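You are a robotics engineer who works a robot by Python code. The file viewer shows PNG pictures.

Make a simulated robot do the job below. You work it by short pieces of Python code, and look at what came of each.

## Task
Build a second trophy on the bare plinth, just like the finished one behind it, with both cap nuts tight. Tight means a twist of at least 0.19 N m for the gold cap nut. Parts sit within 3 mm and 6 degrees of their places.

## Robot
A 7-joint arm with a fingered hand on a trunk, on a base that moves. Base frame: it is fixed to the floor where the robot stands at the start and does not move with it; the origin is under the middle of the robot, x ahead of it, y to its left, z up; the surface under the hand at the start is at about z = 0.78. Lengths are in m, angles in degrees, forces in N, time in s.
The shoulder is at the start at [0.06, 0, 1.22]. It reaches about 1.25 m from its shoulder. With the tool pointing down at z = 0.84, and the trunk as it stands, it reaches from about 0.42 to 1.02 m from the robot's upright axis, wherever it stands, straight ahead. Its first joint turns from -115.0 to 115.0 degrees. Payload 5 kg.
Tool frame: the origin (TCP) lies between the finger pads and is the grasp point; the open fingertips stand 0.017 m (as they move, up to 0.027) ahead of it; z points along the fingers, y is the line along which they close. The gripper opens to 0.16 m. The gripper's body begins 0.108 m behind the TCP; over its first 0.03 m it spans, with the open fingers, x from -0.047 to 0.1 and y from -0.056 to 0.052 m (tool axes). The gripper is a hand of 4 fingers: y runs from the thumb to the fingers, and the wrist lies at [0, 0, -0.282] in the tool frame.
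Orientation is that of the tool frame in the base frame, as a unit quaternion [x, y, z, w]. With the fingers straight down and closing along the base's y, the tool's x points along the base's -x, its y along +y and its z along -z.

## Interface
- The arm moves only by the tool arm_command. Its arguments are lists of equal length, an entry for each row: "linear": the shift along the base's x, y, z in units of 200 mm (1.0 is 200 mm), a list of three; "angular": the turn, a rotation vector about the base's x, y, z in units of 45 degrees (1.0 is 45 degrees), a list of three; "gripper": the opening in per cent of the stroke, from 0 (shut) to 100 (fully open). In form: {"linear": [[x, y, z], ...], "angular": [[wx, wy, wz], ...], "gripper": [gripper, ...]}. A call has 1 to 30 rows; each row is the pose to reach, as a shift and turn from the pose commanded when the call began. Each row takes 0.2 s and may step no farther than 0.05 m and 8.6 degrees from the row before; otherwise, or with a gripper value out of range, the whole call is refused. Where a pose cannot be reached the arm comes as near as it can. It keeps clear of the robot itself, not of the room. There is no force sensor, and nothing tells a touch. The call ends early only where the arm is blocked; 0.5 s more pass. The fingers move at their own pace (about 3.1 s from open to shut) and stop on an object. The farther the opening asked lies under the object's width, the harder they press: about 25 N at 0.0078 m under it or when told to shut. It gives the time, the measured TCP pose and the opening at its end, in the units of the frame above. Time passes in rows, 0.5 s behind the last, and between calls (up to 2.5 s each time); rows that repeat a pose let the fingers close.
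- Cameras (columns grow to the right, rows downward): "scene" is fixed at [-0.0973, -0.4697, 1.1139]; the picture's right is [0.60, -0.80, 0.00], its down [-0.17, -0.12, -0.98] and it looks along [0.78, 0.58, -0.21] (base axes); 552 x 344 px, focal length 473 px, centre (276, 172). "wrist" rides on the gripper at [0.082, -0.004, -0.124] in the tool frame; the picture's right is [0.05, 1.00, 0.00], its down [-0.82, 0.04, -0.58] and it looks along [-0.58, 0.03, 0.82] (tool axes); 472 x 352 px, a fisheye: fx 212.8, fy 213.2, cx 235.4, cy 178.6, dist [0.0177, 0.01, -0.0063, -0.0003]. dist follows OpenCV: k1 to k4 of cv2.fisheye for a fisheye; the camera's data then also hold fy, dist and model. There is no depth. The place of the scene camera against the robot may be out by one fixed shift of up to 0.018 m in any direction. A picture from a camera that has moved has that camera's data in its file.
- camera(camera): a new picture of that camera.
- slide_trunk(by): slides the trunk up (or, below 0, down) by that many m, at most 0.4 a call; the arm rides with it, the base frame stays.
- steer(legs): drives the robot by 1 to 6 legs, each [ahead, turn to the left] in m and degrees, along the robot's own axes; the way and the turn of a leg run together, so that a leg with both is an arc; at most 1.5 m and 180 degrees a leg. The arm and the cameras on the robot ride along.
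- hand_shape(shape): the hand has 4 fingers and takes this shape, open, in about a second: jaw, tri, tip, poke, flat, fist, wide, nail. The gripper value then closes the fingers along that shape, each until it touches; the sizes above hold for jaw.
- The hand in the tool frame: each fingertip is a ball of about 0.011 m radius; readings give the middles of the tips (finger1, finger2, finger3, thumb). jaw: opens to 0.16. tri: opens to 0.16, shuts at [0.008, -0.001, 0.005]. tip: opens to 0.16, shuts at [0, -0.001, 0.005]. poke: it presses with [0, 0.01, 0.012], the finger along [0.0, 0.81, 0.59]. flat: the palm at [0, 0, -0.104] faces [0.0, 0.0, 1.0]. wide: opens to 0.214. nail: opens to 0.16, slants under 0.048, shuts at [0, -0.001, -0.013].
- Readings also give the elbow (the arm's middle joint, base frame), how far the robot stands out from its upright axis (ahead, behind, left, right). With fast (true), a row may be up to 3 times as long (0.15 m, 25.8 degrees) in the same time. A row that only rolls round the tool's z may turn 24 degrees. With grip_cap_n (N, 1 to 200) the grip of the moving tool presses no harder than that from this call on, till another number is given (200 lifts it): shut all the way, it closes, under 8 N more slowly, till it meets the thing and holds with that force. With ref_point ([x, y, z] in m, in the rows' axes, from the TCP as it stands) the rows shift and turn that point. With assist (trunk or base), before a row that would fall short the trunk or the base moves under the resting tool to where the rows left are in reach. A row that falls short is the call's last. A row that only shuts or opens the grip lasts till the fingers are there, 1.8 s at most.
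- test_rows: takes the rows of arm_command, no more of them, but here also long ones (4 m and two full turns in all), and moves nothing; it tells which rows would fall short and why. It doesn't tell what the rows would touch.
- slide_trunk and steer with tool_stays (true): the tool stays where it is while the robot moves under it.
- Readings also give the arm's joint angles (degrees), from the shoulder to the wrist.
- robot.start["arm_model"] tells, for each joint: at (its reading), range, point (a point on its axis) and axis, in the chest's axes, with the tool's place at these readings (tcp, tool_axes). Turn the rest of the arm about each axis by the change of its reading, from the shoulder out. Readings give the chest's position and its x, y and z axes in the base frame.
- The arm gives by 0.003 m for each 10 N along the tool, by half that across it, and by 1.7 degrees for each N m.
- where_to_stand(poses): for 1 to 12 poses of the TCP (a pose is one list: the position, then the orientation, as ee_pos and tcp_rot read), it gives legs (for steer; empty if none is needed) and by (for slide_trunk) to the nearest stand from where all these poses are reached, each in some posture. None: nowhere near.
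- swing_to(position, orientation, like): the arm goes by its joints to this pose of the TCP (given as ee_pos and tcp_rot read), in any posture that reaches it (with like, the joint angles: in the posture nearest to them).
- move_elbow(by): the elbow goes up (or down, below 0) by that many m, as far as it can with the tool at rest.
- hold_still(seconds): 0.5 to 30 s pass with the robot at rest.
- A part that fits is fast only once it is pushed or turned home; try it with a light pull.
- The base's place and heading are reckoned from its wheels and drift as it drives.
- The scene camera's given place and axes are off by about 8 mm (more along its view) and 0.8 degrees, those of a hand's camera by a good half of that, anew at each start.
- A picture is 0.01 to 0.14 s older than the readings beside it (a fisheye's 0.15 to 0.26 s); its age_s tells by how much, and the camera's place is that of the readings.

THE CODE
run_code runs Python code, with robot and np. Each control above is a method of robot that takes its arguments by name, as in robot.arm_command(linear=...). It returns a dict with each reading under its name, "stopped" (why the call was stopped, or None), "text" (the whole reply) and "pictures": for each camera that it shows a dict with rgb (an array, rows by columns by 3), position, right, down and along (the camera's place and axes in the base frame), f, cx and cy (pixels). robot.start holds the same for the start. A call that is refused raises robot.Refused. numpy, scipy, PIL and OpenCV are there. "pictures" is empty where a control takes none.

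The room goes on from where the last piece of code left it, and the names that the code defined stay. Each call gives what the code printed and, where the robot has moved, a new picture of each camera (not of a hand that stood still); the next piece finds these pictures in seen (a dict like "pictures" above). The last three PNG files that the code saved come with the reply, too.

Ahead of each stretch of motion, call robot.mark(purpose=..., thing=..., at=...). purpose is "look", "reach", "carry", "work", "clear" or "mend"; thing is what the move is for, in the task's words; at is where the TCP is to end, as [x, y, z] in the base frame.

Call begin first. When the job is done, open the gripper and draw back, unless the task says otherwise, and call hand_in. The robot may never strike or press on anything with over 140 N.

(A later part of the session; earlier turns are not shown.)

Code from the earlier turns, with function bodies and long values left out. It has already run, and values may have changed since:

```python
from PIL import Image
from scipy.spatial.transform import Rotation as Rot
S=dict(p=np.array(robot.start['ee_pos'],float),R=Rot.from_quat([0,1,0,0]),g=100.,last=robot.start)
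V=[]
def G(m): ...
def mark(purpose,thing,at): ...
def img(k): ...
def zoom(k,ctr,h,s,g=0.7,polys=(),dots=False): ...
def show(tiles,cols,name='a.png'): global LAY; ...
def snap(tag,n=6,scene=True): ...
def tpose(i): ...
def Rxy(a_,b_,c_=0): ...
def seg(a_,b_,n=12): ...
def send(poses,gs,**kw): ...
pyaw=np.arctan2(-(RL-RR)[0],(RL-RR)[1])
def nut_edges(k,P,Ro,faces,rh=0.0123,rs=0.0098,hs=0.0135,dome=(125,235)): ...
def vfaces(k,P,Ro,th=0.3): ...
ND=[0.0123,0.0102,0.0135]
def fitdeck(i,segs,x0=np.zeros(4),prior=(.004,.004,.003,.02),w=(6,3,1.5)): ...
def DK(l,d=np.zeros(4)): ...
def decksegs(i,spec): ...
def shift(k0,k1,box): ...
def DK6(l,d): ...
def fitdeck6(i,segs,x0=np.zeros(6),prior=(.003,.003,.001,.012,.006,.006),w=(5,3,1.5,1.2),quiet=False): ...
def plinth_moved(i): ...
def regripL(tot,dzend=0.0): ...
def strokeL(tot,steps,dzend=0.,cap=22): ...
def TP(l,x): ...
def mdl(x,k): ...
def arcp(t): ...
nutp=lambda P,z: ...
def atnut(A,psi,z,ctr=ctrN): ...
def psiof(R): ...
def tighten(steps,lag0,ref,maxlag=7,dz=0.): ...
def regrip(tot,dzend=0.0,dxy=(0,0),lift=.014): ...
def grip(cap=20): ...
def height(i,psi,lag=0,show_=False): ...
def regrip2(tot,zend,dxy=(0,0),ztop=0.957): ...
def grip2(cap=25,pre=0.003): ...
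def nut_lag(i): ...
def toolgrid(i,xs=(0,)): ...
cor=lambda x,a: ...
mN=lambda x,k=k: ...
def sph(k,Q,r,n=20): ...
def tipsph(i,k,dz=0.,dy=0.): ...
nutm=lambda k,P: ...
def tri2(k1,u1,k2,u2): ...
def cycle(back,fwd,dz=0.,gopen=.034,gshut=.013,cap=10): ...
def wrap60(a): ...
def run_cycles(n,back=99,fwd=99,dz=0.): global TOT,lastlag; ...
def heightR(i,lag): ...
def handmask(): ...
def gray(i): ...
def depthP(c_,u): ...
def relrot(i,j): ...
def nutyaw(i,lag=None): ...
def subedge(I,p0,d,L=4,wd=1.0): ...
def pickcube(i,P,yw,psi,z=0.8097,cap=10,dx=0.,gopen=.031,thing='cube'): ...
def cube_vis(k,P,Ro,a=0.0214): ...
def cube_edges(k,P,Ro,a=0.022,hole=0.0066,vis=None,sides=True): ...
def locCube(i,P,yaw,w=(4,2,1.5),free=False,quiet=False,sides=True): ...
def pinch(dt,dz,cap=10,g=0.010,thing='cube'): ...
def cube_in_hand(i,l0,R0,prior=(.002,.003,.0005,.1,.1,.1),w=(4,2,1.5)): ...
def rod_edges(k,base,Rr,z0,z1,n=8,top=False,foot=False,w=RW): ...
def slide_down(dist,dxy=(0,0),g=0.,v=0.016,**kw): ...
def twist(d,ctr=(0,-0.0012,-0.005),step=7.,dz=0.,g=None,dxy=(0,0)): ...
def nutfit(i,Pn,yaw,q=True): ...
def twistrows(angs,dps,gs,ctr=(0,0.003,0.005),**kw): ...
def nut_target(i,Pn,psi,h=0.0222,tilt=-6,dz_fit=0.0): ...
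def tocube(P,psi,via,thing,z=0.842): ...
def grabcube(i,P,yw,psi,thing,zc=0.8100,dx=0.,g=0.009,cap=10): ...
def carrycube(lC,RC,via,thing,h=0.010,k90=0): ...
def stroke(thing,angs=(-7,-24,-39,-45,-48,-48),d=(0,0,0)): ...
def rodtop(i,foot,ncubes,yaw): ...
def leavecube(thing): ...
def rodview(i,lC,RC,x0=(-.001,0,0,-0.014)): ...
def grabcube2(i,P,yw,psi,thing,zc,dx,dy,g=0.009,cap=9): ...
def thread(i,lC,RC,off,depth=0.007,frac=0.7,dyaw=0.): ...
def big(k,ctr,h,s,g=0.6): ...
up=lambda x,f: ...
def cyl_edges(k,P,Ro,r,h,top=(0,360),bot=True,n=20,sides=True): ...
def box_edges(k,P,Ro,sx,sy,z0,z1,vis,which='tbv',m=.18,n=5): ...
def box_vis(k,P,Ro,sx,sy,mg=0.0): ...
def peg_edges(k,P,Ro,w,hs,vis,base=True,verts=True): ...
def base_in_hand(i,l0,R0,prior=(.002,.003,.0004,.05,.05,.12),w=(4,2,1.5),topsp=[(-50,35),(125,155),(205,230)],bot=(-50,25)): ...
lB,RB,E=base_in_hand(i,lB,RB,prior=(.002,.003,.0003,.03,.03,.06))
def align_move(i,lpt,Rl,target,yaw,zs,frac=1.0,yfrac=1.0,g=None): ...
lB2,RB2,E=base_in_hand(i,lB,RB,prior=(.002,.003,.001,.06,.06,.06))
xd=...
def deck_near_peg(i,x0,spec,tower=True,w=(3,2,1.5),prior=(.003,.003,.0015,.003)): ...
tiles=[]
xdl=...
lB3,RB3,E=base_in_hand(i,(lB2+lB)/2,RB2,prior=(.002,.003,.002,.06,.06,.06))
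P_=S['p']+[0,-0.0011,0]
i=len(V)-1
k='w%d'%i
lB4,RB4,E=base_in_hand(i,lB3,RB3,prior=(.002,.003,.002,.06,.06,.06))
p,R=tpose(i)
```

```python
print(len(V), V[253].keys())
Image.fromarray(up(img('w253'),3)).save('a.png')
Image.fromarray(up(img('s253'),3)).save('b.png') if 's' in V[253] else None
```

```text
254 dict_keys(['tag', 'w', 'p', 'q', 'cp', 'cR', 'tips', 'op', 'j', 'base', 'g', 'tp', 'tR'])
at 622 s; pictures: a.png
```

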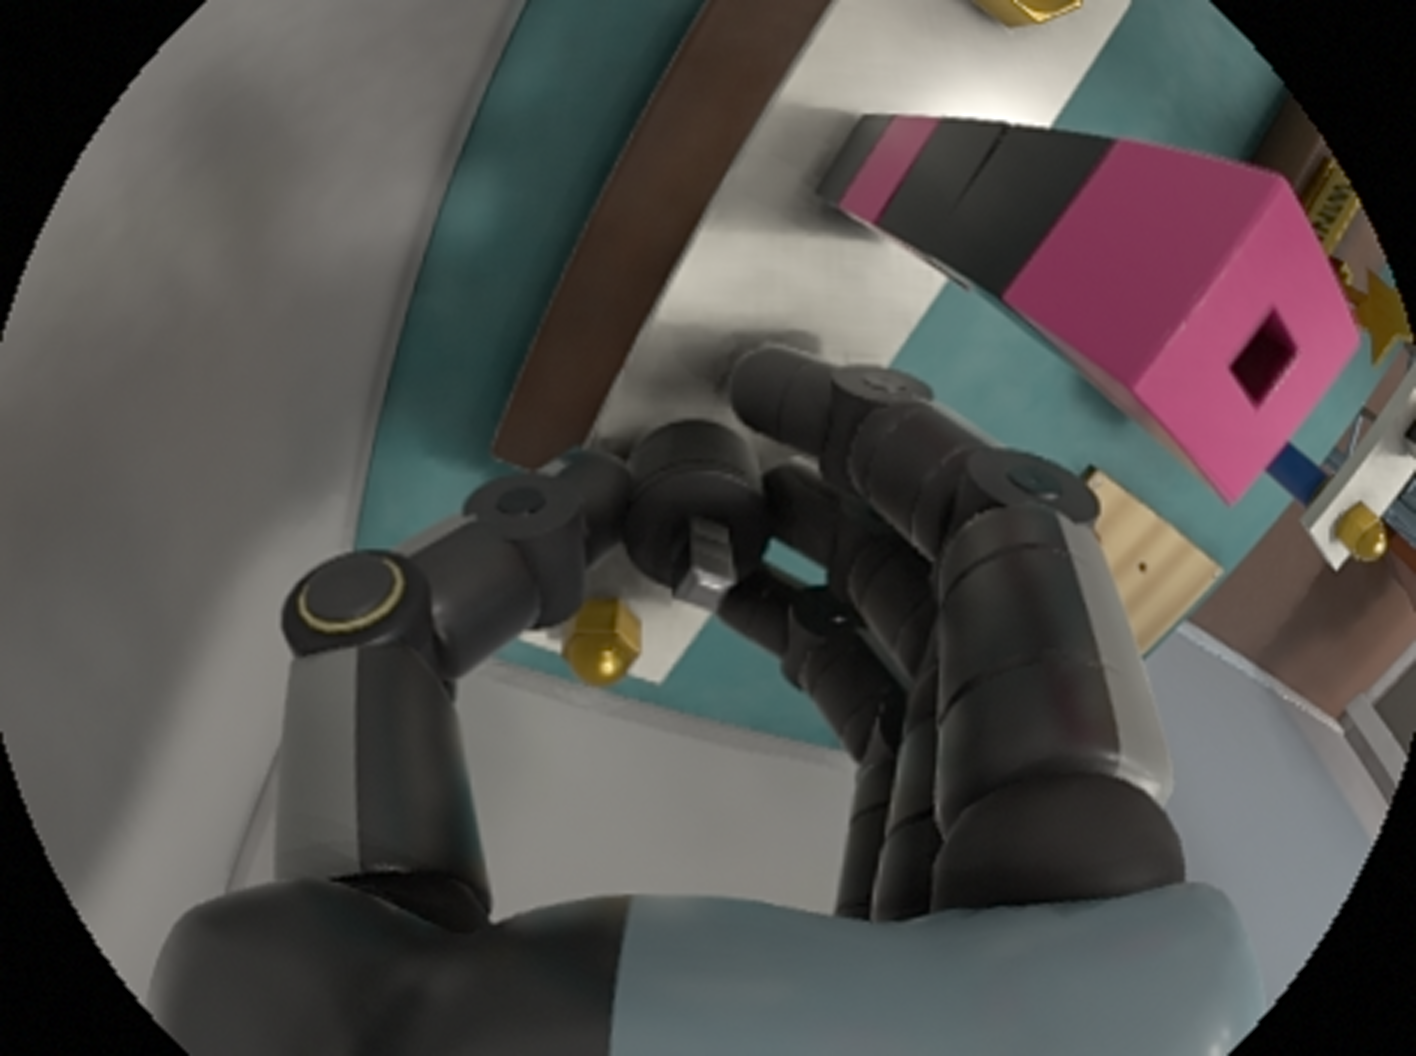

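```python
v=snap('base held',8,True)
i=len(V)-1
show([zoom('w%d'%i,(232,165),45,11,0.5)],1,'a.png')
Image.fromarray(up(img('s%d'%i),3)).save('b.png')
for j in range(245,len(V)): print(j,V[j]['tag'],V[j]['cp'].round(4),V[j]['tp'].round(4),V[j]['g']*1.6)
```

```text
V254 base held: tp=[0.9384 0.3679 0.9431] cam-cmd=[5.5 1.1 0.7] read-cmd=[4.7 2.5 2.2] dR=[ 0.23 -0.57 -0.02] op=0.0234 J=[-2.1, 84.0, 57.5, 56.2, -62.6, 69.5, -150.9]
   tips=[[30.2, 19.2, 6.3], [0.3, 27.6, 7.6], [-29.8, 19.1, 5.2], [-0.4, -22.2, 2.2]]
245 cube on tip [0.925  0.2763 1.045 ] [0.9315 0.2784 1.0438] 8.999999999999998
246 tower done [0.9246 0.276  1.0315] [0.9298 0.2767 1.033 ] 8.999999999999998
247 over base [ 0.5526 -0.0764  0.862 ] [ 0.5575 -0.0756  0.8619] 48.0
248 base gripped [ 0.5515 -0.08    0.8124] [ 0.5546 -0.0786  0.8115] 22.0
249 base lifted [ 0.5515 -0.08    0.8604] [ 0.5564 -0.0773  0.8592] 22.0
250 base over peg [0.9342 0.3698 0.9796] [0.9379 0.371  0.9773] 22.0
251 base on tip [0.9344 0.3692 0.9614] [0.9396 0.3703 0.96  ] 22.0
252 base going on [0.9328 0.3679 0.9534] [0.9366 0.3706 0.9545] 22.0
253 base nearly down [0.9328 0.3668 0.9424] [0.9384 0.3679 0.9431] 22.0
254 base held [0.9328 0.3668 0.9424] [0.9384 0.3679 0.9431] 22.0
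at 622 s; pictures: a.png, b.png
```

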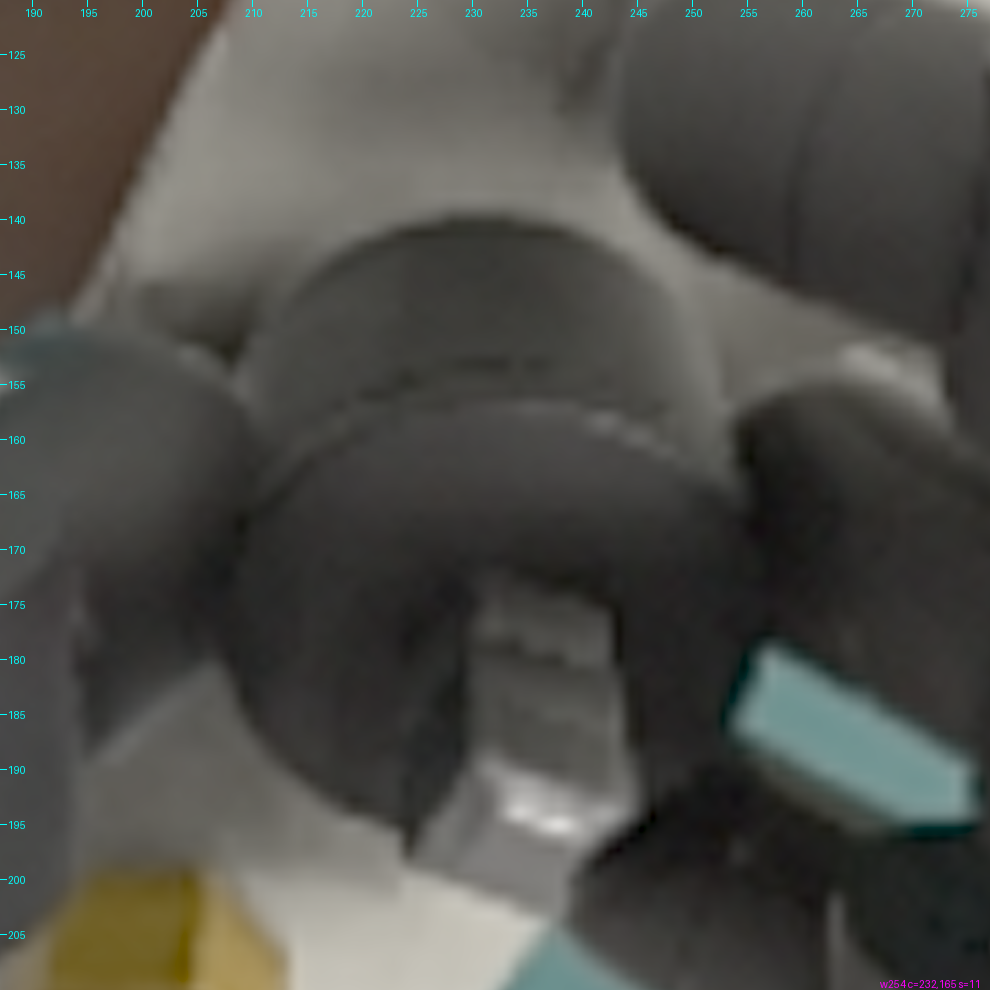

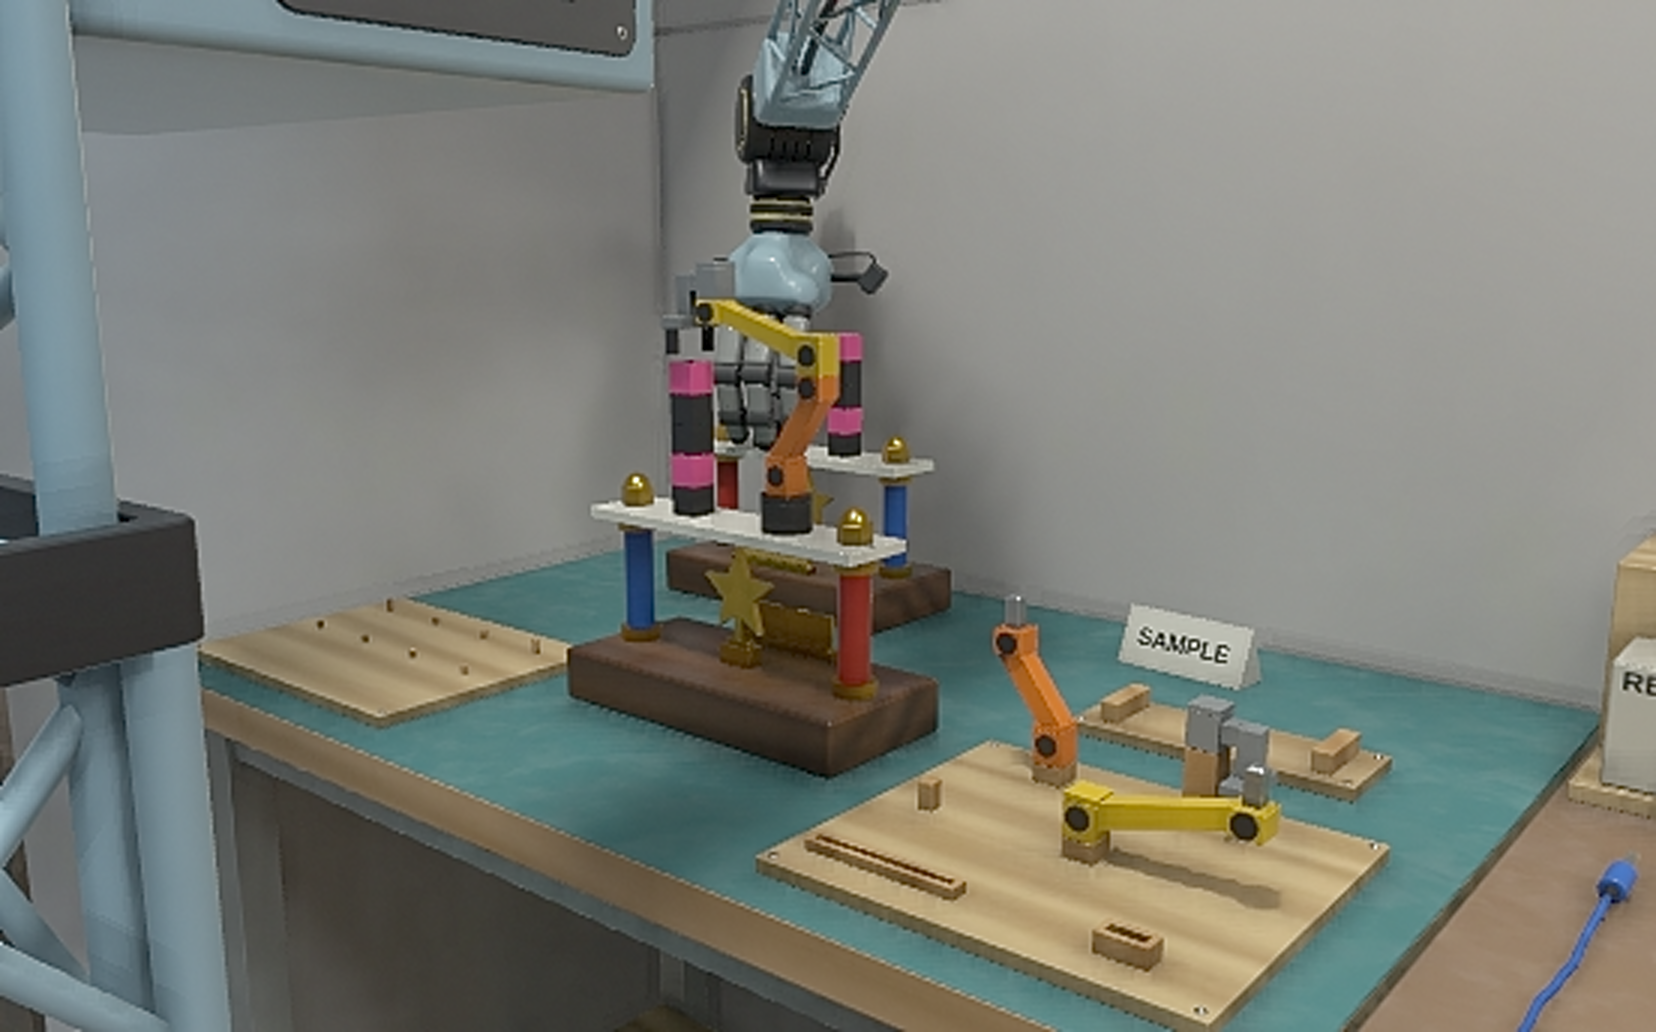

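```python
for j in list(range(18,66))+list(range(218,247)): print(j,V[j]['tag'],V[j]['cp'].round(4),'dz cam %.1f read %.1f'%((V[j]['tp'][2]-V[j]['cp'][2])*1000,(V[j]['p'][2]-V[j]['cp'][2])*1000),round(V[j]['g']*1.6,1),V[j]['op'])
```

```text
18 star over socket [0.9318 0.3246 0.9032] dz cam 0.3 read 0.6 0.0 0.0011
19 star at rim [0.9294 0.3243 0.897 ] dz cam -1.8 read -0.2 0.0 0.0013
20 star in [0.9297 0.3235 0.8835] dz cam -0.4 read -0.4 0.0 0.0012
21 star left [0.9297 0.3235 0.978 ] dz cam -1.8 read -2.0 36.0 0.0366
22 way to left tray [0.79 0.43 1.03] dz cam -1.4 read -1.6 160.0 0.1593
23 over left tray [0.57 0.44 0.99] dz cam 0.1 read 0.1 120.0 0.1218
24 above W1 [0.5181 0.3844 0.8355] dz cam -2.6 read -0.6 42.0 0.0473
25 at W1 [0.5149 0.3856 0.7951] dz cam -3.7 read -2.5 42.0 0.0411
26 W1 pinched [0.5147 0.3863 0.7936] dz cam -2.7 read -2.6 0.0 0.0233
27 W1 lifted [0.5147 0.3863 0.8486] dz cam -1.6 read -0.8 0.0 0.0203
28 W1 wait [0.5147 0.3863 0.8486] dz cam -1.9 read -1.2 0.0 0.0203
29 W1 over rod L [0.9347 0.4296 0.965 ] dz cam -1.3 read -1.2 0.0 0.0203
30 W1 at tip L [0.935  0.4288 0.943 ] dz cam -0.9 read -0.1 0.0 0.0203
31 W1 on tip L [0.9349 0.4279 0.93  ] dz cam -1.2 read -1.0 0.0 0.0204
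32 W1 on rod L [0.9347 0.4299 0.89  ] dz cam -0.3 read -0.2 0.0 0.0203
33 W1 left [0.9341 0.4299 0.9568] dz cam 0.3 read 0.6 40.0 0.0395
34 above W4 [0.5215 0.5645 0.81  ] dz cam -1.5 read -1.5 40.0 0.0395
35 at W4 [0.5229 0.5674 0.7916] dz cam -1.7 read -1.1 40.0 0.0395
36 W4 lifted [0.5208 0.567  0.8456] dz cam -2.0 read -2.6 0.0 0.0197
37 W4 over rod R [0.9259 0.2208 0.9759] dz cam -1.8 read -2.0 0.0 0.0198
38 W4 at tip R [0.9276 0.2189 0.9435] dz cam -0.9 read -2.4 0.0 0.0198
39 W4 at tip R 2 [0.929  0.2207 0.942 ] dz cam -2.2 read -2.0 0.0 0.0198
40 W4 on tip R [0.929  0.2218 0.928 ] dz cam -1.1 read -1.4 0.0 0.02
41 W4 down R [0.9278 0.2201 0.8326] dz cam 1.5 read -0.0 0.0 0.0197
42 W4 left [0.9278 0.2201 0.9576] dz cam -2.1 read -1.2 40.0 0.039
43 at red [0.6321 0.3769 0.8465] dz cam -1.8 read 0.2 40.0 0.039
44 red lifted [0.6318 0.3769 0.9045] dz cam -1.5 read -0.1 0.0 0.0167
45 red over rod L [0.9365 0.4302 0.9862] dz cam -1.2 read -1.2 0.0 0.0167
46 red on rod L [0.9342 0.4311 0.9682] dz cam -1.4 read -2.2 0.0 0.0168
47 red down [0.9349 0.4282 0.8804] dz cam -1.3 read -0.4 0.0 0.0168
48 red left [0.9349 0.4282 0.9654] dz cam -1.3 read -0.8 40.0 0.0395
49 at blue [0.6411 0.5802 0.8395] dz cam 0.2 read -1.1 40.0 0.0395
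50 blue over rod R [0.9273 0.2198 0.9897] dz cam -2.0 read -1.3 0.0 0.0175
51 blue at tip R [0.9245 0.2184 0.9867] dz cam -2.3 read -3.1 0.0 0.0175
52 blue on rod R [0.9232 0.2179 0.9667] dz cam -1.4 read -0.4 0.0 0.0162
53 blue down [0.925  0.2191 0.8802] dz cam -1.8 read -0.5 0.0 0.0161
54 blue left [0.925  0.2191 0.9652] dz cam 0.7 read 0.1 40.0 0.0385
55 above W2 [0.6066 0.4583 0.8215] dz cam 0.6 read 0.4 40.0 0.0385
56 at washer [0.6059 0.458  0.7894] dz cam -0.8 read 0.5 40.0 0.0395
57 missed W2 [0.6059 0.4571 0.8444] dz cam -1.5 read -2.0 0.0 0.0091
58 at washer [0.6065 0.4589 0.7914] dz cam -2.2 read -1.5 39.0 0.0387
59 washer over rod [0.9268 0.2206 0.9472] dz cam -2.6 read -4.4 0.0 0.0229
60 washer levelled [0.9258 0.2199 0.9438] dz cam -2.2 read -2.6 0.0 0.0229
61 washer on tip [0.9267 0.2192 0.9258] dz cam 0.2 read -0.0 0.0 0.0233
62 above W3 [0.6189 0.5247 0.8215] dz cam -1.8 read -0.8 39.0 0.0393
63 at washer [0.6205 0.5242 0.7928] dz cam -2.1 read -1.4 39.0 0.0393
64 washer over rod [0.9368 0.429  0.9482] dz cam -0.9 read -2.1 0.0 0.0195
65 washer on tip [0.9358 0.4292 0.9272] dz cam -1.5 read -1.8 0.0 0.0197
218 after stroke [0.933  0.4245 0.953 ] dz cam -2.0 read -1.5 36.0 0.0215
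219 over cube [0.5662 0.4246 0.8425] dz cam 1.1 read 2.2 34.0 0.0357
220 cube pinched [0.5645 0.4219 0.81  ] dz cam 0.5 read 0.2 9.0 0.0148
221 cube over rod [0.9277 0.2751 1.0582] dz cam -1.1 read -0.6 9.0 0.014
222 cube on tip [0.9267 0.2759 1.0441] dz cam -1.2 read -1.0 9.0 0.0125
223 pink down [0.9273 0.2755 0.9706] dz cam -0.6 read 0.8 9.0 0.012
224 pink held [0.9273 0.2755 0.9626] dz cam -0.8 read 0.5 0.0 0.0119
225 pink pressed [0.9273 0.2755 0.9526] dz cam 4.8 read 6.3 0.0 0.0099
226 pink pressed 2 [0.9273 0.2755 0.9456] dz cam 8.8 read 10.0 0.0 0.0117
227 over right nut [0.9239 0.219  0.9575] dz cam 0.5 read 0.3 33.0 0.0341
228 at right nut [0.9256 0.2195 0.944 ] dz cam 1.5 read 1.5 29.0 0.0318
229 closed [0.9252 0.2197 0.9429] dz cam 1.6 read 2.3 0.0 0.0111
230 leaning [0.9252 0.2197 0.9399] dz cam 0.7 read 1.6 0.0 0.0075
231 after stroke [0.9258 0.2169 0.9529] dz cam -0.4 read -0.4 36.0 0.0329
232 over cube [0.5807 0.3798 0.8415] dz cam 1.7 read 2.3 34.0 0.033
233 cube pinched [0.5823 0.3799 0.809 ] dz cam 1.1 read 3.2 9.0 0.0173
234 cube over rod [0.9262 0.2771 1.0578] dz cam 1.6 read 2.3 9.0 0.015
235 cube on tip [0.9273 0.2777 1.0423] dz cam -1.0 read -2.4 9.0 0.0128
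236 cube down [0.9276 0.2761 0.9918] dz cam -0.9 read -0.0 9.0 0.012
237 over cube [0.6322 0.4132 0.8425] dz cam -3.2 read -1.7 34.0 0.0354
238 cube pinched [0.6317 0.4095 0.8097] dz cam -0.1 read 1.1 9.0 0.0201
239 cube over rod [0.9271 0.2733 1.0573] dz cam -2.4 read -1.8 9.0 0.0187
240 cube on tip [0.9248 0.2734 1.0444] dz cam -0.1 read -0.5 9.0 0.0181
241 cube down [0.9244 0.2739 1.0116] dz cam -0.5 read -0.6 9.0 0.017
242 over cube [0.6088 0.5704 0.8425] dz cam -2.8 read -2.9 34.0 0.0361
243 cube pinched [0.605  0.5711 0.8112] dz cam 0.2 read -0.6 9.0 0.0165
244 cube over rod [0.9262 0.2753 1.0596] dz cam -1.6 read -0.7 9.0 0.0149
245 cube on tip [0.925  0.2763 1.045 ] dz cam -1.2 read 0.4 9.0 0.0129
246 tower done [0.9246 0.276  1.0315] dz cam 1.5 read 2.1 9.0 0.012
at 622 s; pictures: none, as the robot has not moved
```

```python
mark('work','black base',[0.937,0.3685,0.947])
P_=S['p'].copy(); R_=S['R']
send([(P_+[0,0,z],R_) for z in (.0015,.003,.0065,.007)],[G(.030),G(.038),G(.038),G(.036)])
send([(P_+[0,0,.007],R_)],[0],grip_cap_n=200)
v=snap('base regripped',6,False)
send([(P_+[0,0,z],R_) for z in (.005,.0025,.0,-.0005,-.0005)],[0]*5)
v=snap('base pressed',6,False)
i=len(V)-1
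show([zoom('w%d'%j,(232,165),45,7,0.5) for j in (i-2,i-1,i)],3,'a.png')
```

```text
V255 base regripped: tp=[0.9353 0.369  0.9475] cam-cmd=[ 2.5  2.2 -1.9] read-cmd=[ 2.9  2.7 -0.9] dR=[ 0.28 -0.37  0.15] op=0.0252 J=[-2.0, 83.6, 57.5, 56.6, -62.2, 69.7, -151.0]
   tips=[[30.6, 16.5, 7.1], [-0.9, 29.1, 6.8], [-29.9, 15.4, 6.1], [0.0, -28.9, 3.8]]
V256 base pressed: tp=[0.94   0.3689 0.9431] cam-cmd=[7.2 2.1 1.2] read-cmd=[6.6 1.  0.9] dR=[ 0.26 -0.61  0.02] op=0.0141 J=[-2.3, 84.1, 57.3, 55.8, -62.3, 69.4, -151.2]
   tips=[[30.3, -5.4, 1.1], [-0.5, 27.4, 6.6], [-30.2, -3.0, 0.7], [-0.1, -18.5, 1.5]]
at 626 s; pictures: scene, wrist, a.png
```

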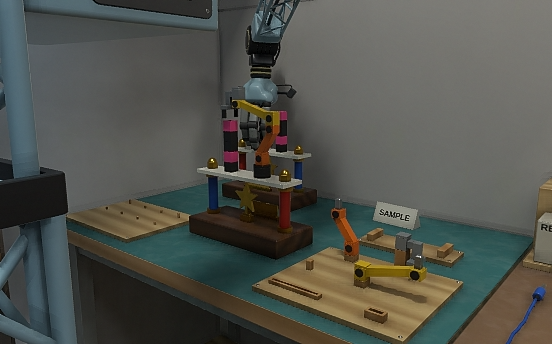

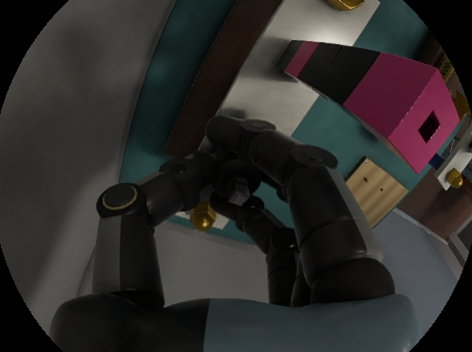

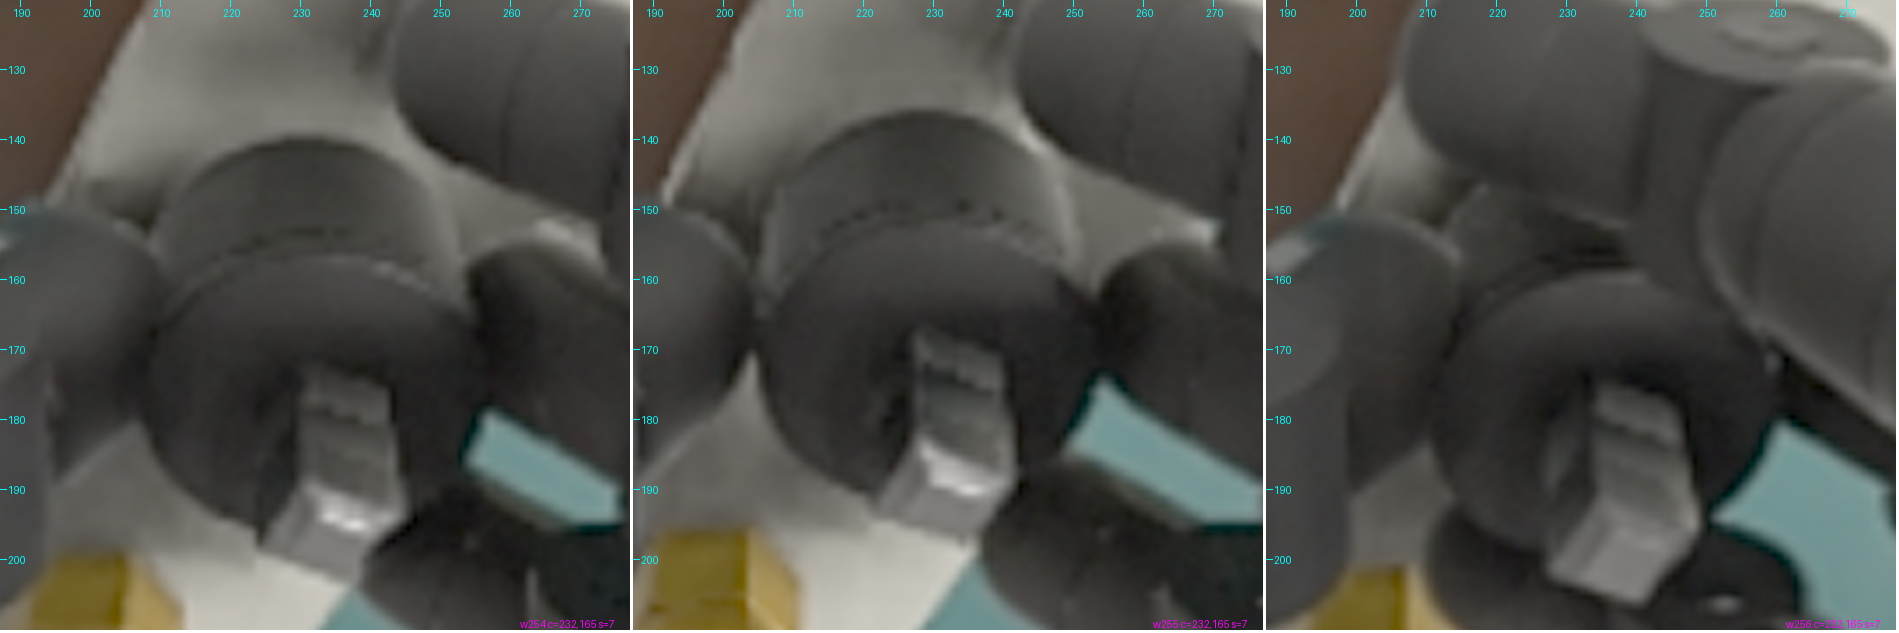

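```python
v=snap('base pressed (rest)',6,True)
boxes={'plinth corner':(155,135,185,162),'wall edge':(120,60,170,110),'tower top':(395,95,445,150),'tower foot':(268,35,310,80),'left nut':(185,200,215,232),'right nut':(320,0,365,14),'wood':(365,155,410,215),'peg':(226,172,246,204)}
for n_,b in boxes.items():
    o=[]
    for k in ('w255','w256','w257'):
        try: o.append(shift('w254',k,b))
        except Exception as e: o.append('x')
    print(n_,o)
Image.fromarray(np.hstack([up(img('w254'),2),up(img('w257'),2)])).save('a.png')
print(shift('s254','s257',(272,108,292,152)),shift('s254','s257',(290,142,312,190)),shift('s246','s257',(290,142,312,190)))
```

```text
V257 base pressed (rest): tp=[0.9401 0.3686 0.9436] cam-cmd=[7.2 1.8 1.6] read-cmd=[6.6 1.  0.9] dR=[ 0.2  -0.57  0.07] op=0.0141 J=[-2.3, 84.1, 57.3, 55.8, -62.3, 69.4, -151.2]
   tips=[[30.3, -5.4, 1.1], [-0.5, 27.4, 6.6], [-30.2, -3.0, 0.7], [-0.1, -18.5, 1.5]]
plinth corner [(array([-6.33, -1.31]), 0.8964), (array([4.26, 1.21]), 0.9261), (array([5.59, 0.72]), 0.9199)]
wall edge [(array([-0.94, -0.28]), 0.9984), (array([0.97, 0.54]), 0.9981), (array([1.11, 0.79]), 0.9977)]
tower top ['x', (array([6.86, 6.57]), 0.9277), (array([6.63, 6.72]), 0.9101)]
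tower foot [(array([-3.32, -2.44]), 0.9792), (array([3.98, 2.4 ]), 0.9846), (array([4.59, 2.81]), 0.9788)]
left nut [(array([-1.84, -3.73]), 0.9695), (array([1.93, 2.11]), 0.8364), (array([2.6 , 1.97]), 0.7697)]
right nut [(array([-4.41, -1.73]), 0.9193), (array([3.2 , 2.06]), 0.9807), (array([3.68, 2.66]), 0.9582)]
wood [(array([-2.06, -1.31]), 0.9703), (array([0.71, 0.75]), 0.8926), (array([0.58, 0.67]), 0.8922)]
peg [(array([-2.77, -5.31]), 0.9756), (array([4.83, 0.63]), 0.7829), (array([5.4 , 0.55]), 0.7727)]
(array([-0.1 , -0.11]), 0.9851) (array([ 0.03, -0.06]), 0.9783) (array([0.07, 0.06]), 0.8938)
at 629 s; pictures: a.png
```

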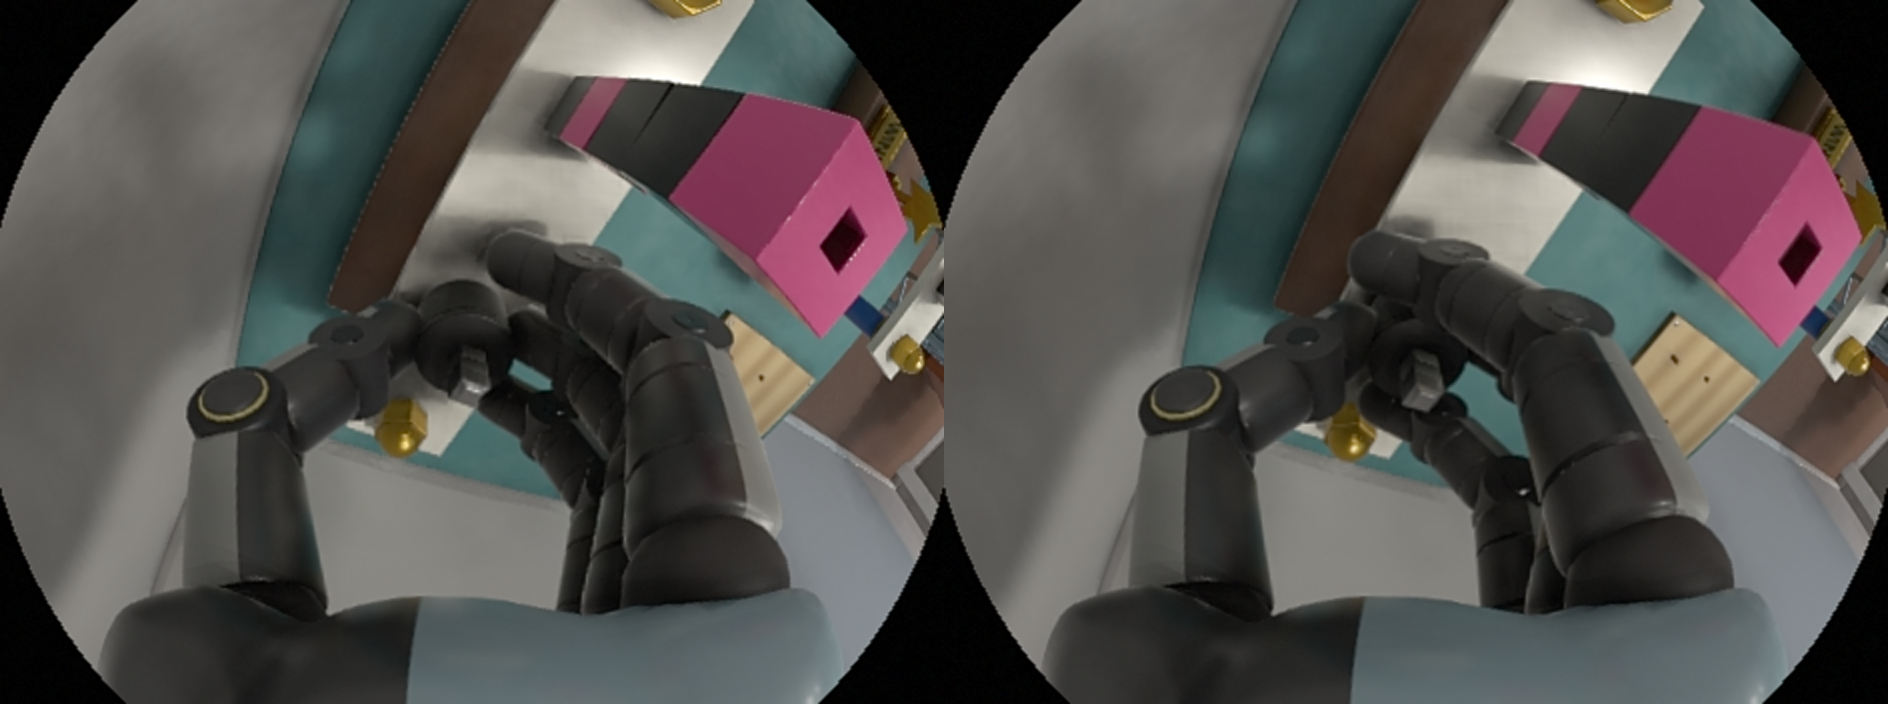

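```python
P_=S['p'].copy(); R_=S['R']
send([(P_+d,R_) for d in ([.001,0,-.002],[.0015,0,-.004],[.0015,0,-.0045],[.0015,0,-.0045])],[0]*4)
v=snap('base pressed 2',6,False); i=len(V)-1
for n_,b in boxes.items():
    try: print(n_,shift('w257','w%d'%i,b))
    except Exception as e: print(n_,'x')
show([zoom('w%d'%j,(232,175),45,9,0.5) for j in (i-1,i)],2,'a.png')
```

```text
V258 base pressed 2: tp=[0.9417 0.367  0.9426] cam-cmd=[7.4 0.2 5.1] read-cmd=[5.9 0.7 5.8] dR=[-0.15 -0.38  0.02] op=0.0103 J=[-2.8, 84.3, 57.1, 54.7, -62.1, 70.3, -151.9]
   tips=[[30.2, -5.9, 1.1], [-0.5, 27.7, 8.1], [-29.8, -5.7, 0.6], [0.0, -18.4, 2.7]]
plinth corner (array([-0.04,  1.35]), 0.9793)
wall edge (array([-0.13,  1.09]), 0.9977)
tower top (array([-0.05,  1.69]), 0.9782)
tower foot (array([0.52, 2.14]), 0.9948)
left nut (array([0.68, 1.22]), 0.9826)
right nut (array([0.07, 2.17]), 0.9544)
wood (array([-1.17,  0.59]), 0.9926)
peg (array([0.98, 0.95]), 0.9839)
at 634 s; pictures: scene, wrist, a.png
```

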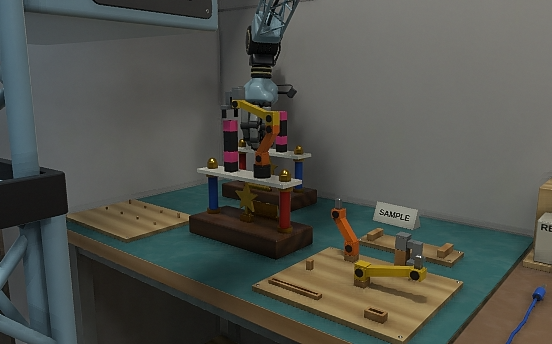

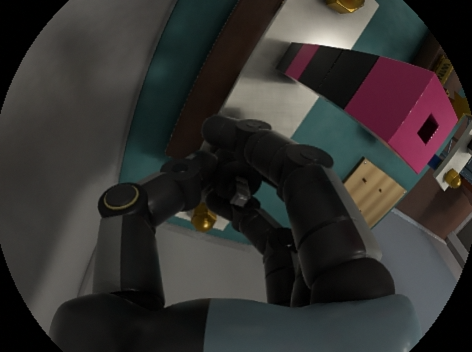

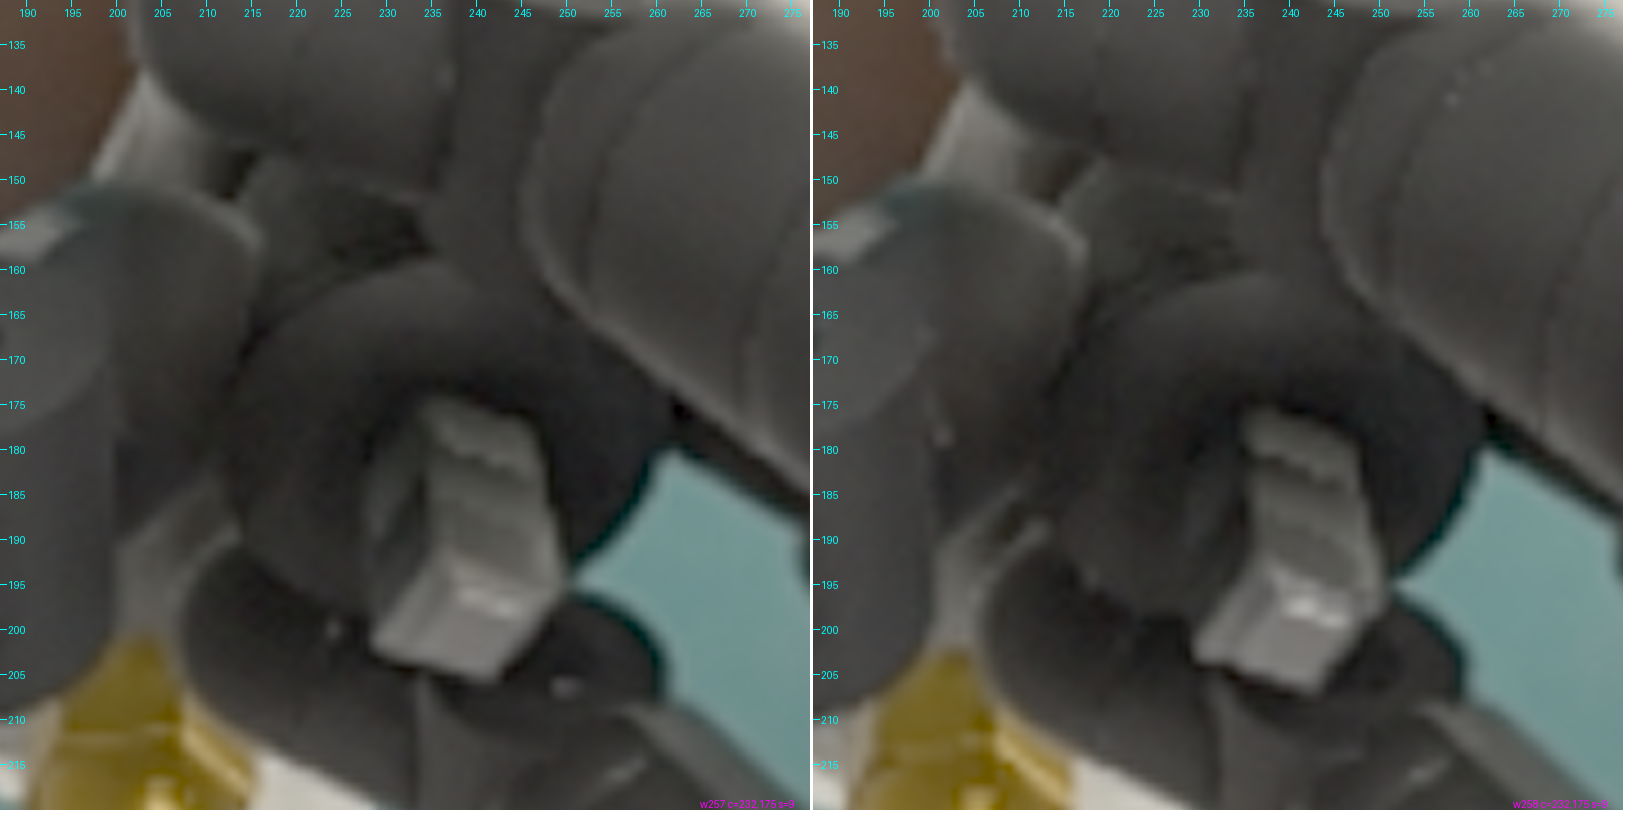

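```python
P_=S['p'].copy(); R_=S['R']
send([(P_+d,R_) for d in ([0,0,.002],[-.001,0,.0045],[-.002,0,.006],[-.0025,0.0005,.007],[-.0025,0.0005,.009],[-.0025,0.0005,.012],[-.0025,0.0005,.015],[-.0025,0.0005,.015])],[G(.024)]*8,grip_cap_n=3)
v=snap('base pulled',6,False); i=len(V)-1
show([zoom('w%d'%j,(232,160),50,6,0.5) for j in (254,255,i)],3,'a.png')
```

```text
V259 base pulled: tp=[0.9364 0.3697 0.9521] cam-cmd=[ 4.5  2.4 -0.4] read-cmd=[ 2.9  2.1 -1.6] dR=[ 0.17 -0.38 -0.04] op=0.0267 J=[-1.9, 83.8, 58.3, 56.6, -63.0, 70.3, -150.7]
   tips=[[30.1, 19.8, 6.0], [-0.3, 29.3, 7.6], [-30.0, 18.4, 5.7], [0.4, -27.2, 4.5]]
at 636 s; pictures: scene, wrist, a.png
```

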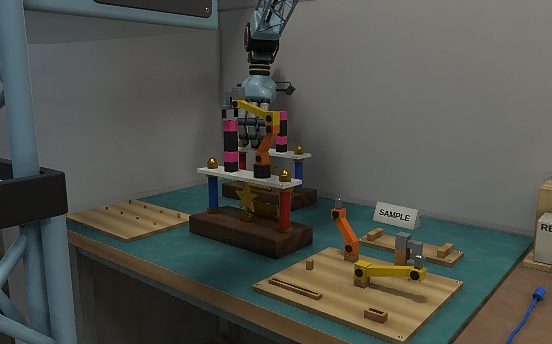

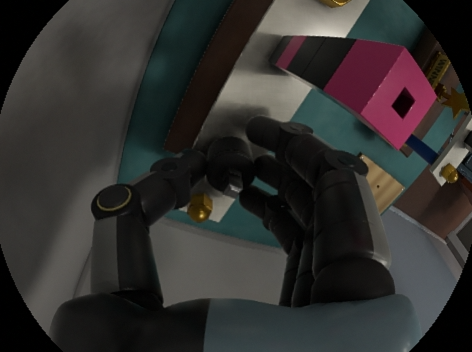

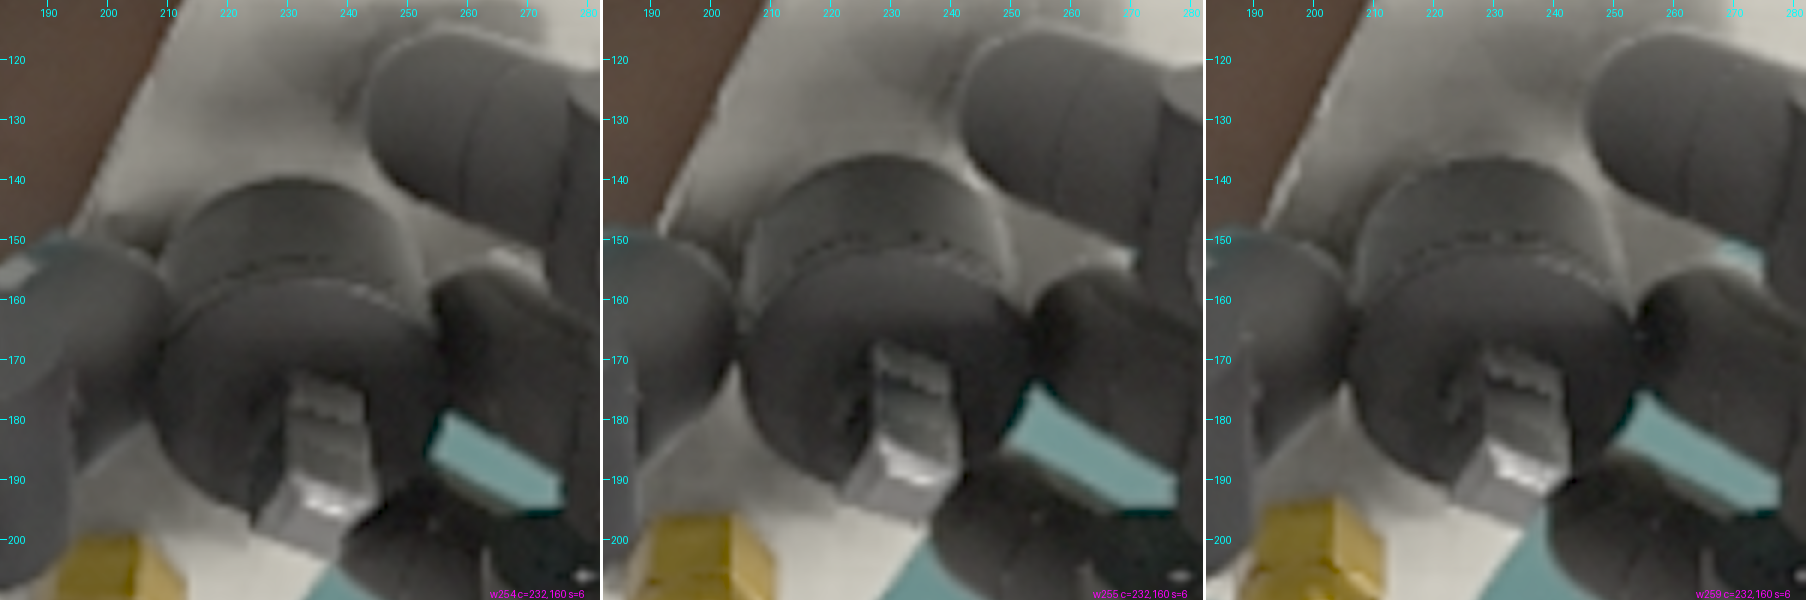

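```python
P_=S['p'].copy(); R_=S['R']
send([(P_,R_)],[0],grip_cap_n=200)
print(np.round(np.array(S['last']['fingertips'])*1000,1).tolist())
for n_ in range(3):
    if S['last']['fingertips'][0][1]<0: break
    send([(S['p']+[.0007,.0003,-.0007],R_)]*2,[0]*2)
    print(np.round(np.array(S['last']['fingertips'])*1000,1).tolist())
v=snap('base squeezed',6,False); i=len(V)-1
show([zoom('w%d'%j,(232,170),50,6,0.5) for j in (258,259,i)],3,'a.png')
```

```text
[[29.4, 9.3, 1.9], [0.0, 30.2, 6.9], [-30.5, 8.0, 2.1], [-0.2, -23.5, 2.7]]
[[30.5, 6.9, 1.9], [0.0, 30.2, 6.9], [-29.8, 6.8, 1.3], [-0.2, -23.5, 2.7]]
[[30.5, 6.9, 1.9], [0.0, 30.2, 6.9], [-29.8, 6.8, 1.3], [-0.2, -23.5, 2.7]]
[[30.5, 6.9, 1.9], [0.0, 30.2, 6.9], [-29.8, 6.8, 1.3], [-0.2, -23.5, 2.7]]
V260 base squeezed: tp=[0.9393 0.3701 0.951 ] cam-cmd=[5.4 1.9 0.6] read-cmd=[ 3.7  1.7 -0.6] dR=[ 0.06 -0.2   0.14] op=0.022 J=[-2.3, 84.1, 58.3, 55.7, -62.8, 70.6, -151.2]
   tips=[[30.5, 6.9, 1.9], [0.0, 30.2, 6.9], [-29.8, 6.8, 1.3], [-0.2, -23.5, 2.7]]
at 638 s; pictures: scene, wrist, a.png
```

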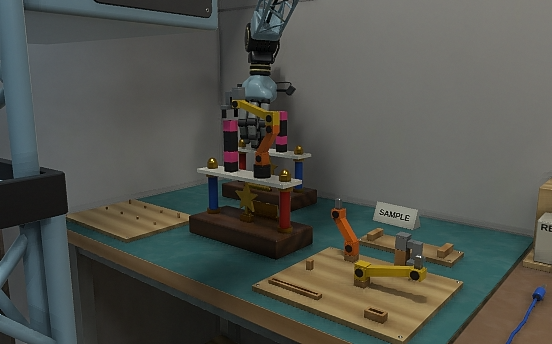

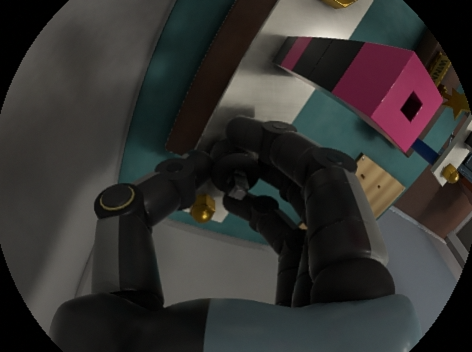

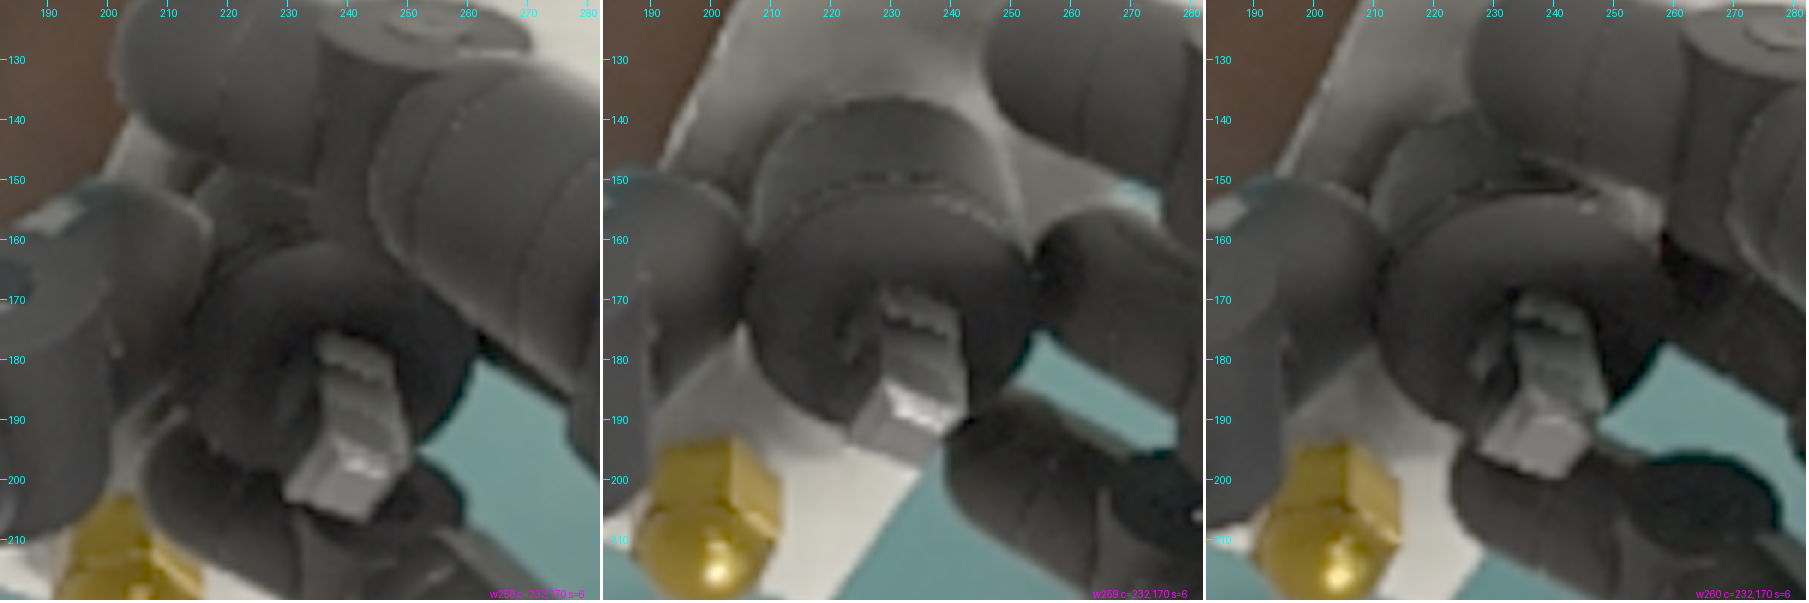

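```python
P_=S['p'].copy(); R_=S['R']
send([(P_+d,R_) for d in ([0,0,-.002],[0,-.0003,-.0045],[0,-.0005,-.007],[0,-.0005,-.0095],[0,-.0005,-.0105],[0,-.0005,-.0105])],[0]*6)
v=snap('base pressed 3',6,False); i=len(V)-1
show([zoom('w%d'%j,(232,170),50,6,0.5) for j in (258,260,i)],3,'a.png')
```

```text
V261 base pressed 3: tp=[0.9394 0.3708 0.9441] cam-cmd=[5.5 3.1 4.3] read-cmd=[4.3 2.7 4.5] dR=[ 0.2  -0.33  0.15] op=0.0225 J=[-2.4, 84.5, 58.0, 55.3, -62.8, 70.3, -151.5]
   tips=[[30.5, 6.9, 1.9], [0.0, 29.4, 6.1], [-29.8, 6.8, 1.3], [0.5, -22.1, 2.9]]
at 639 s; pictures: scene, wrist, a.png
```

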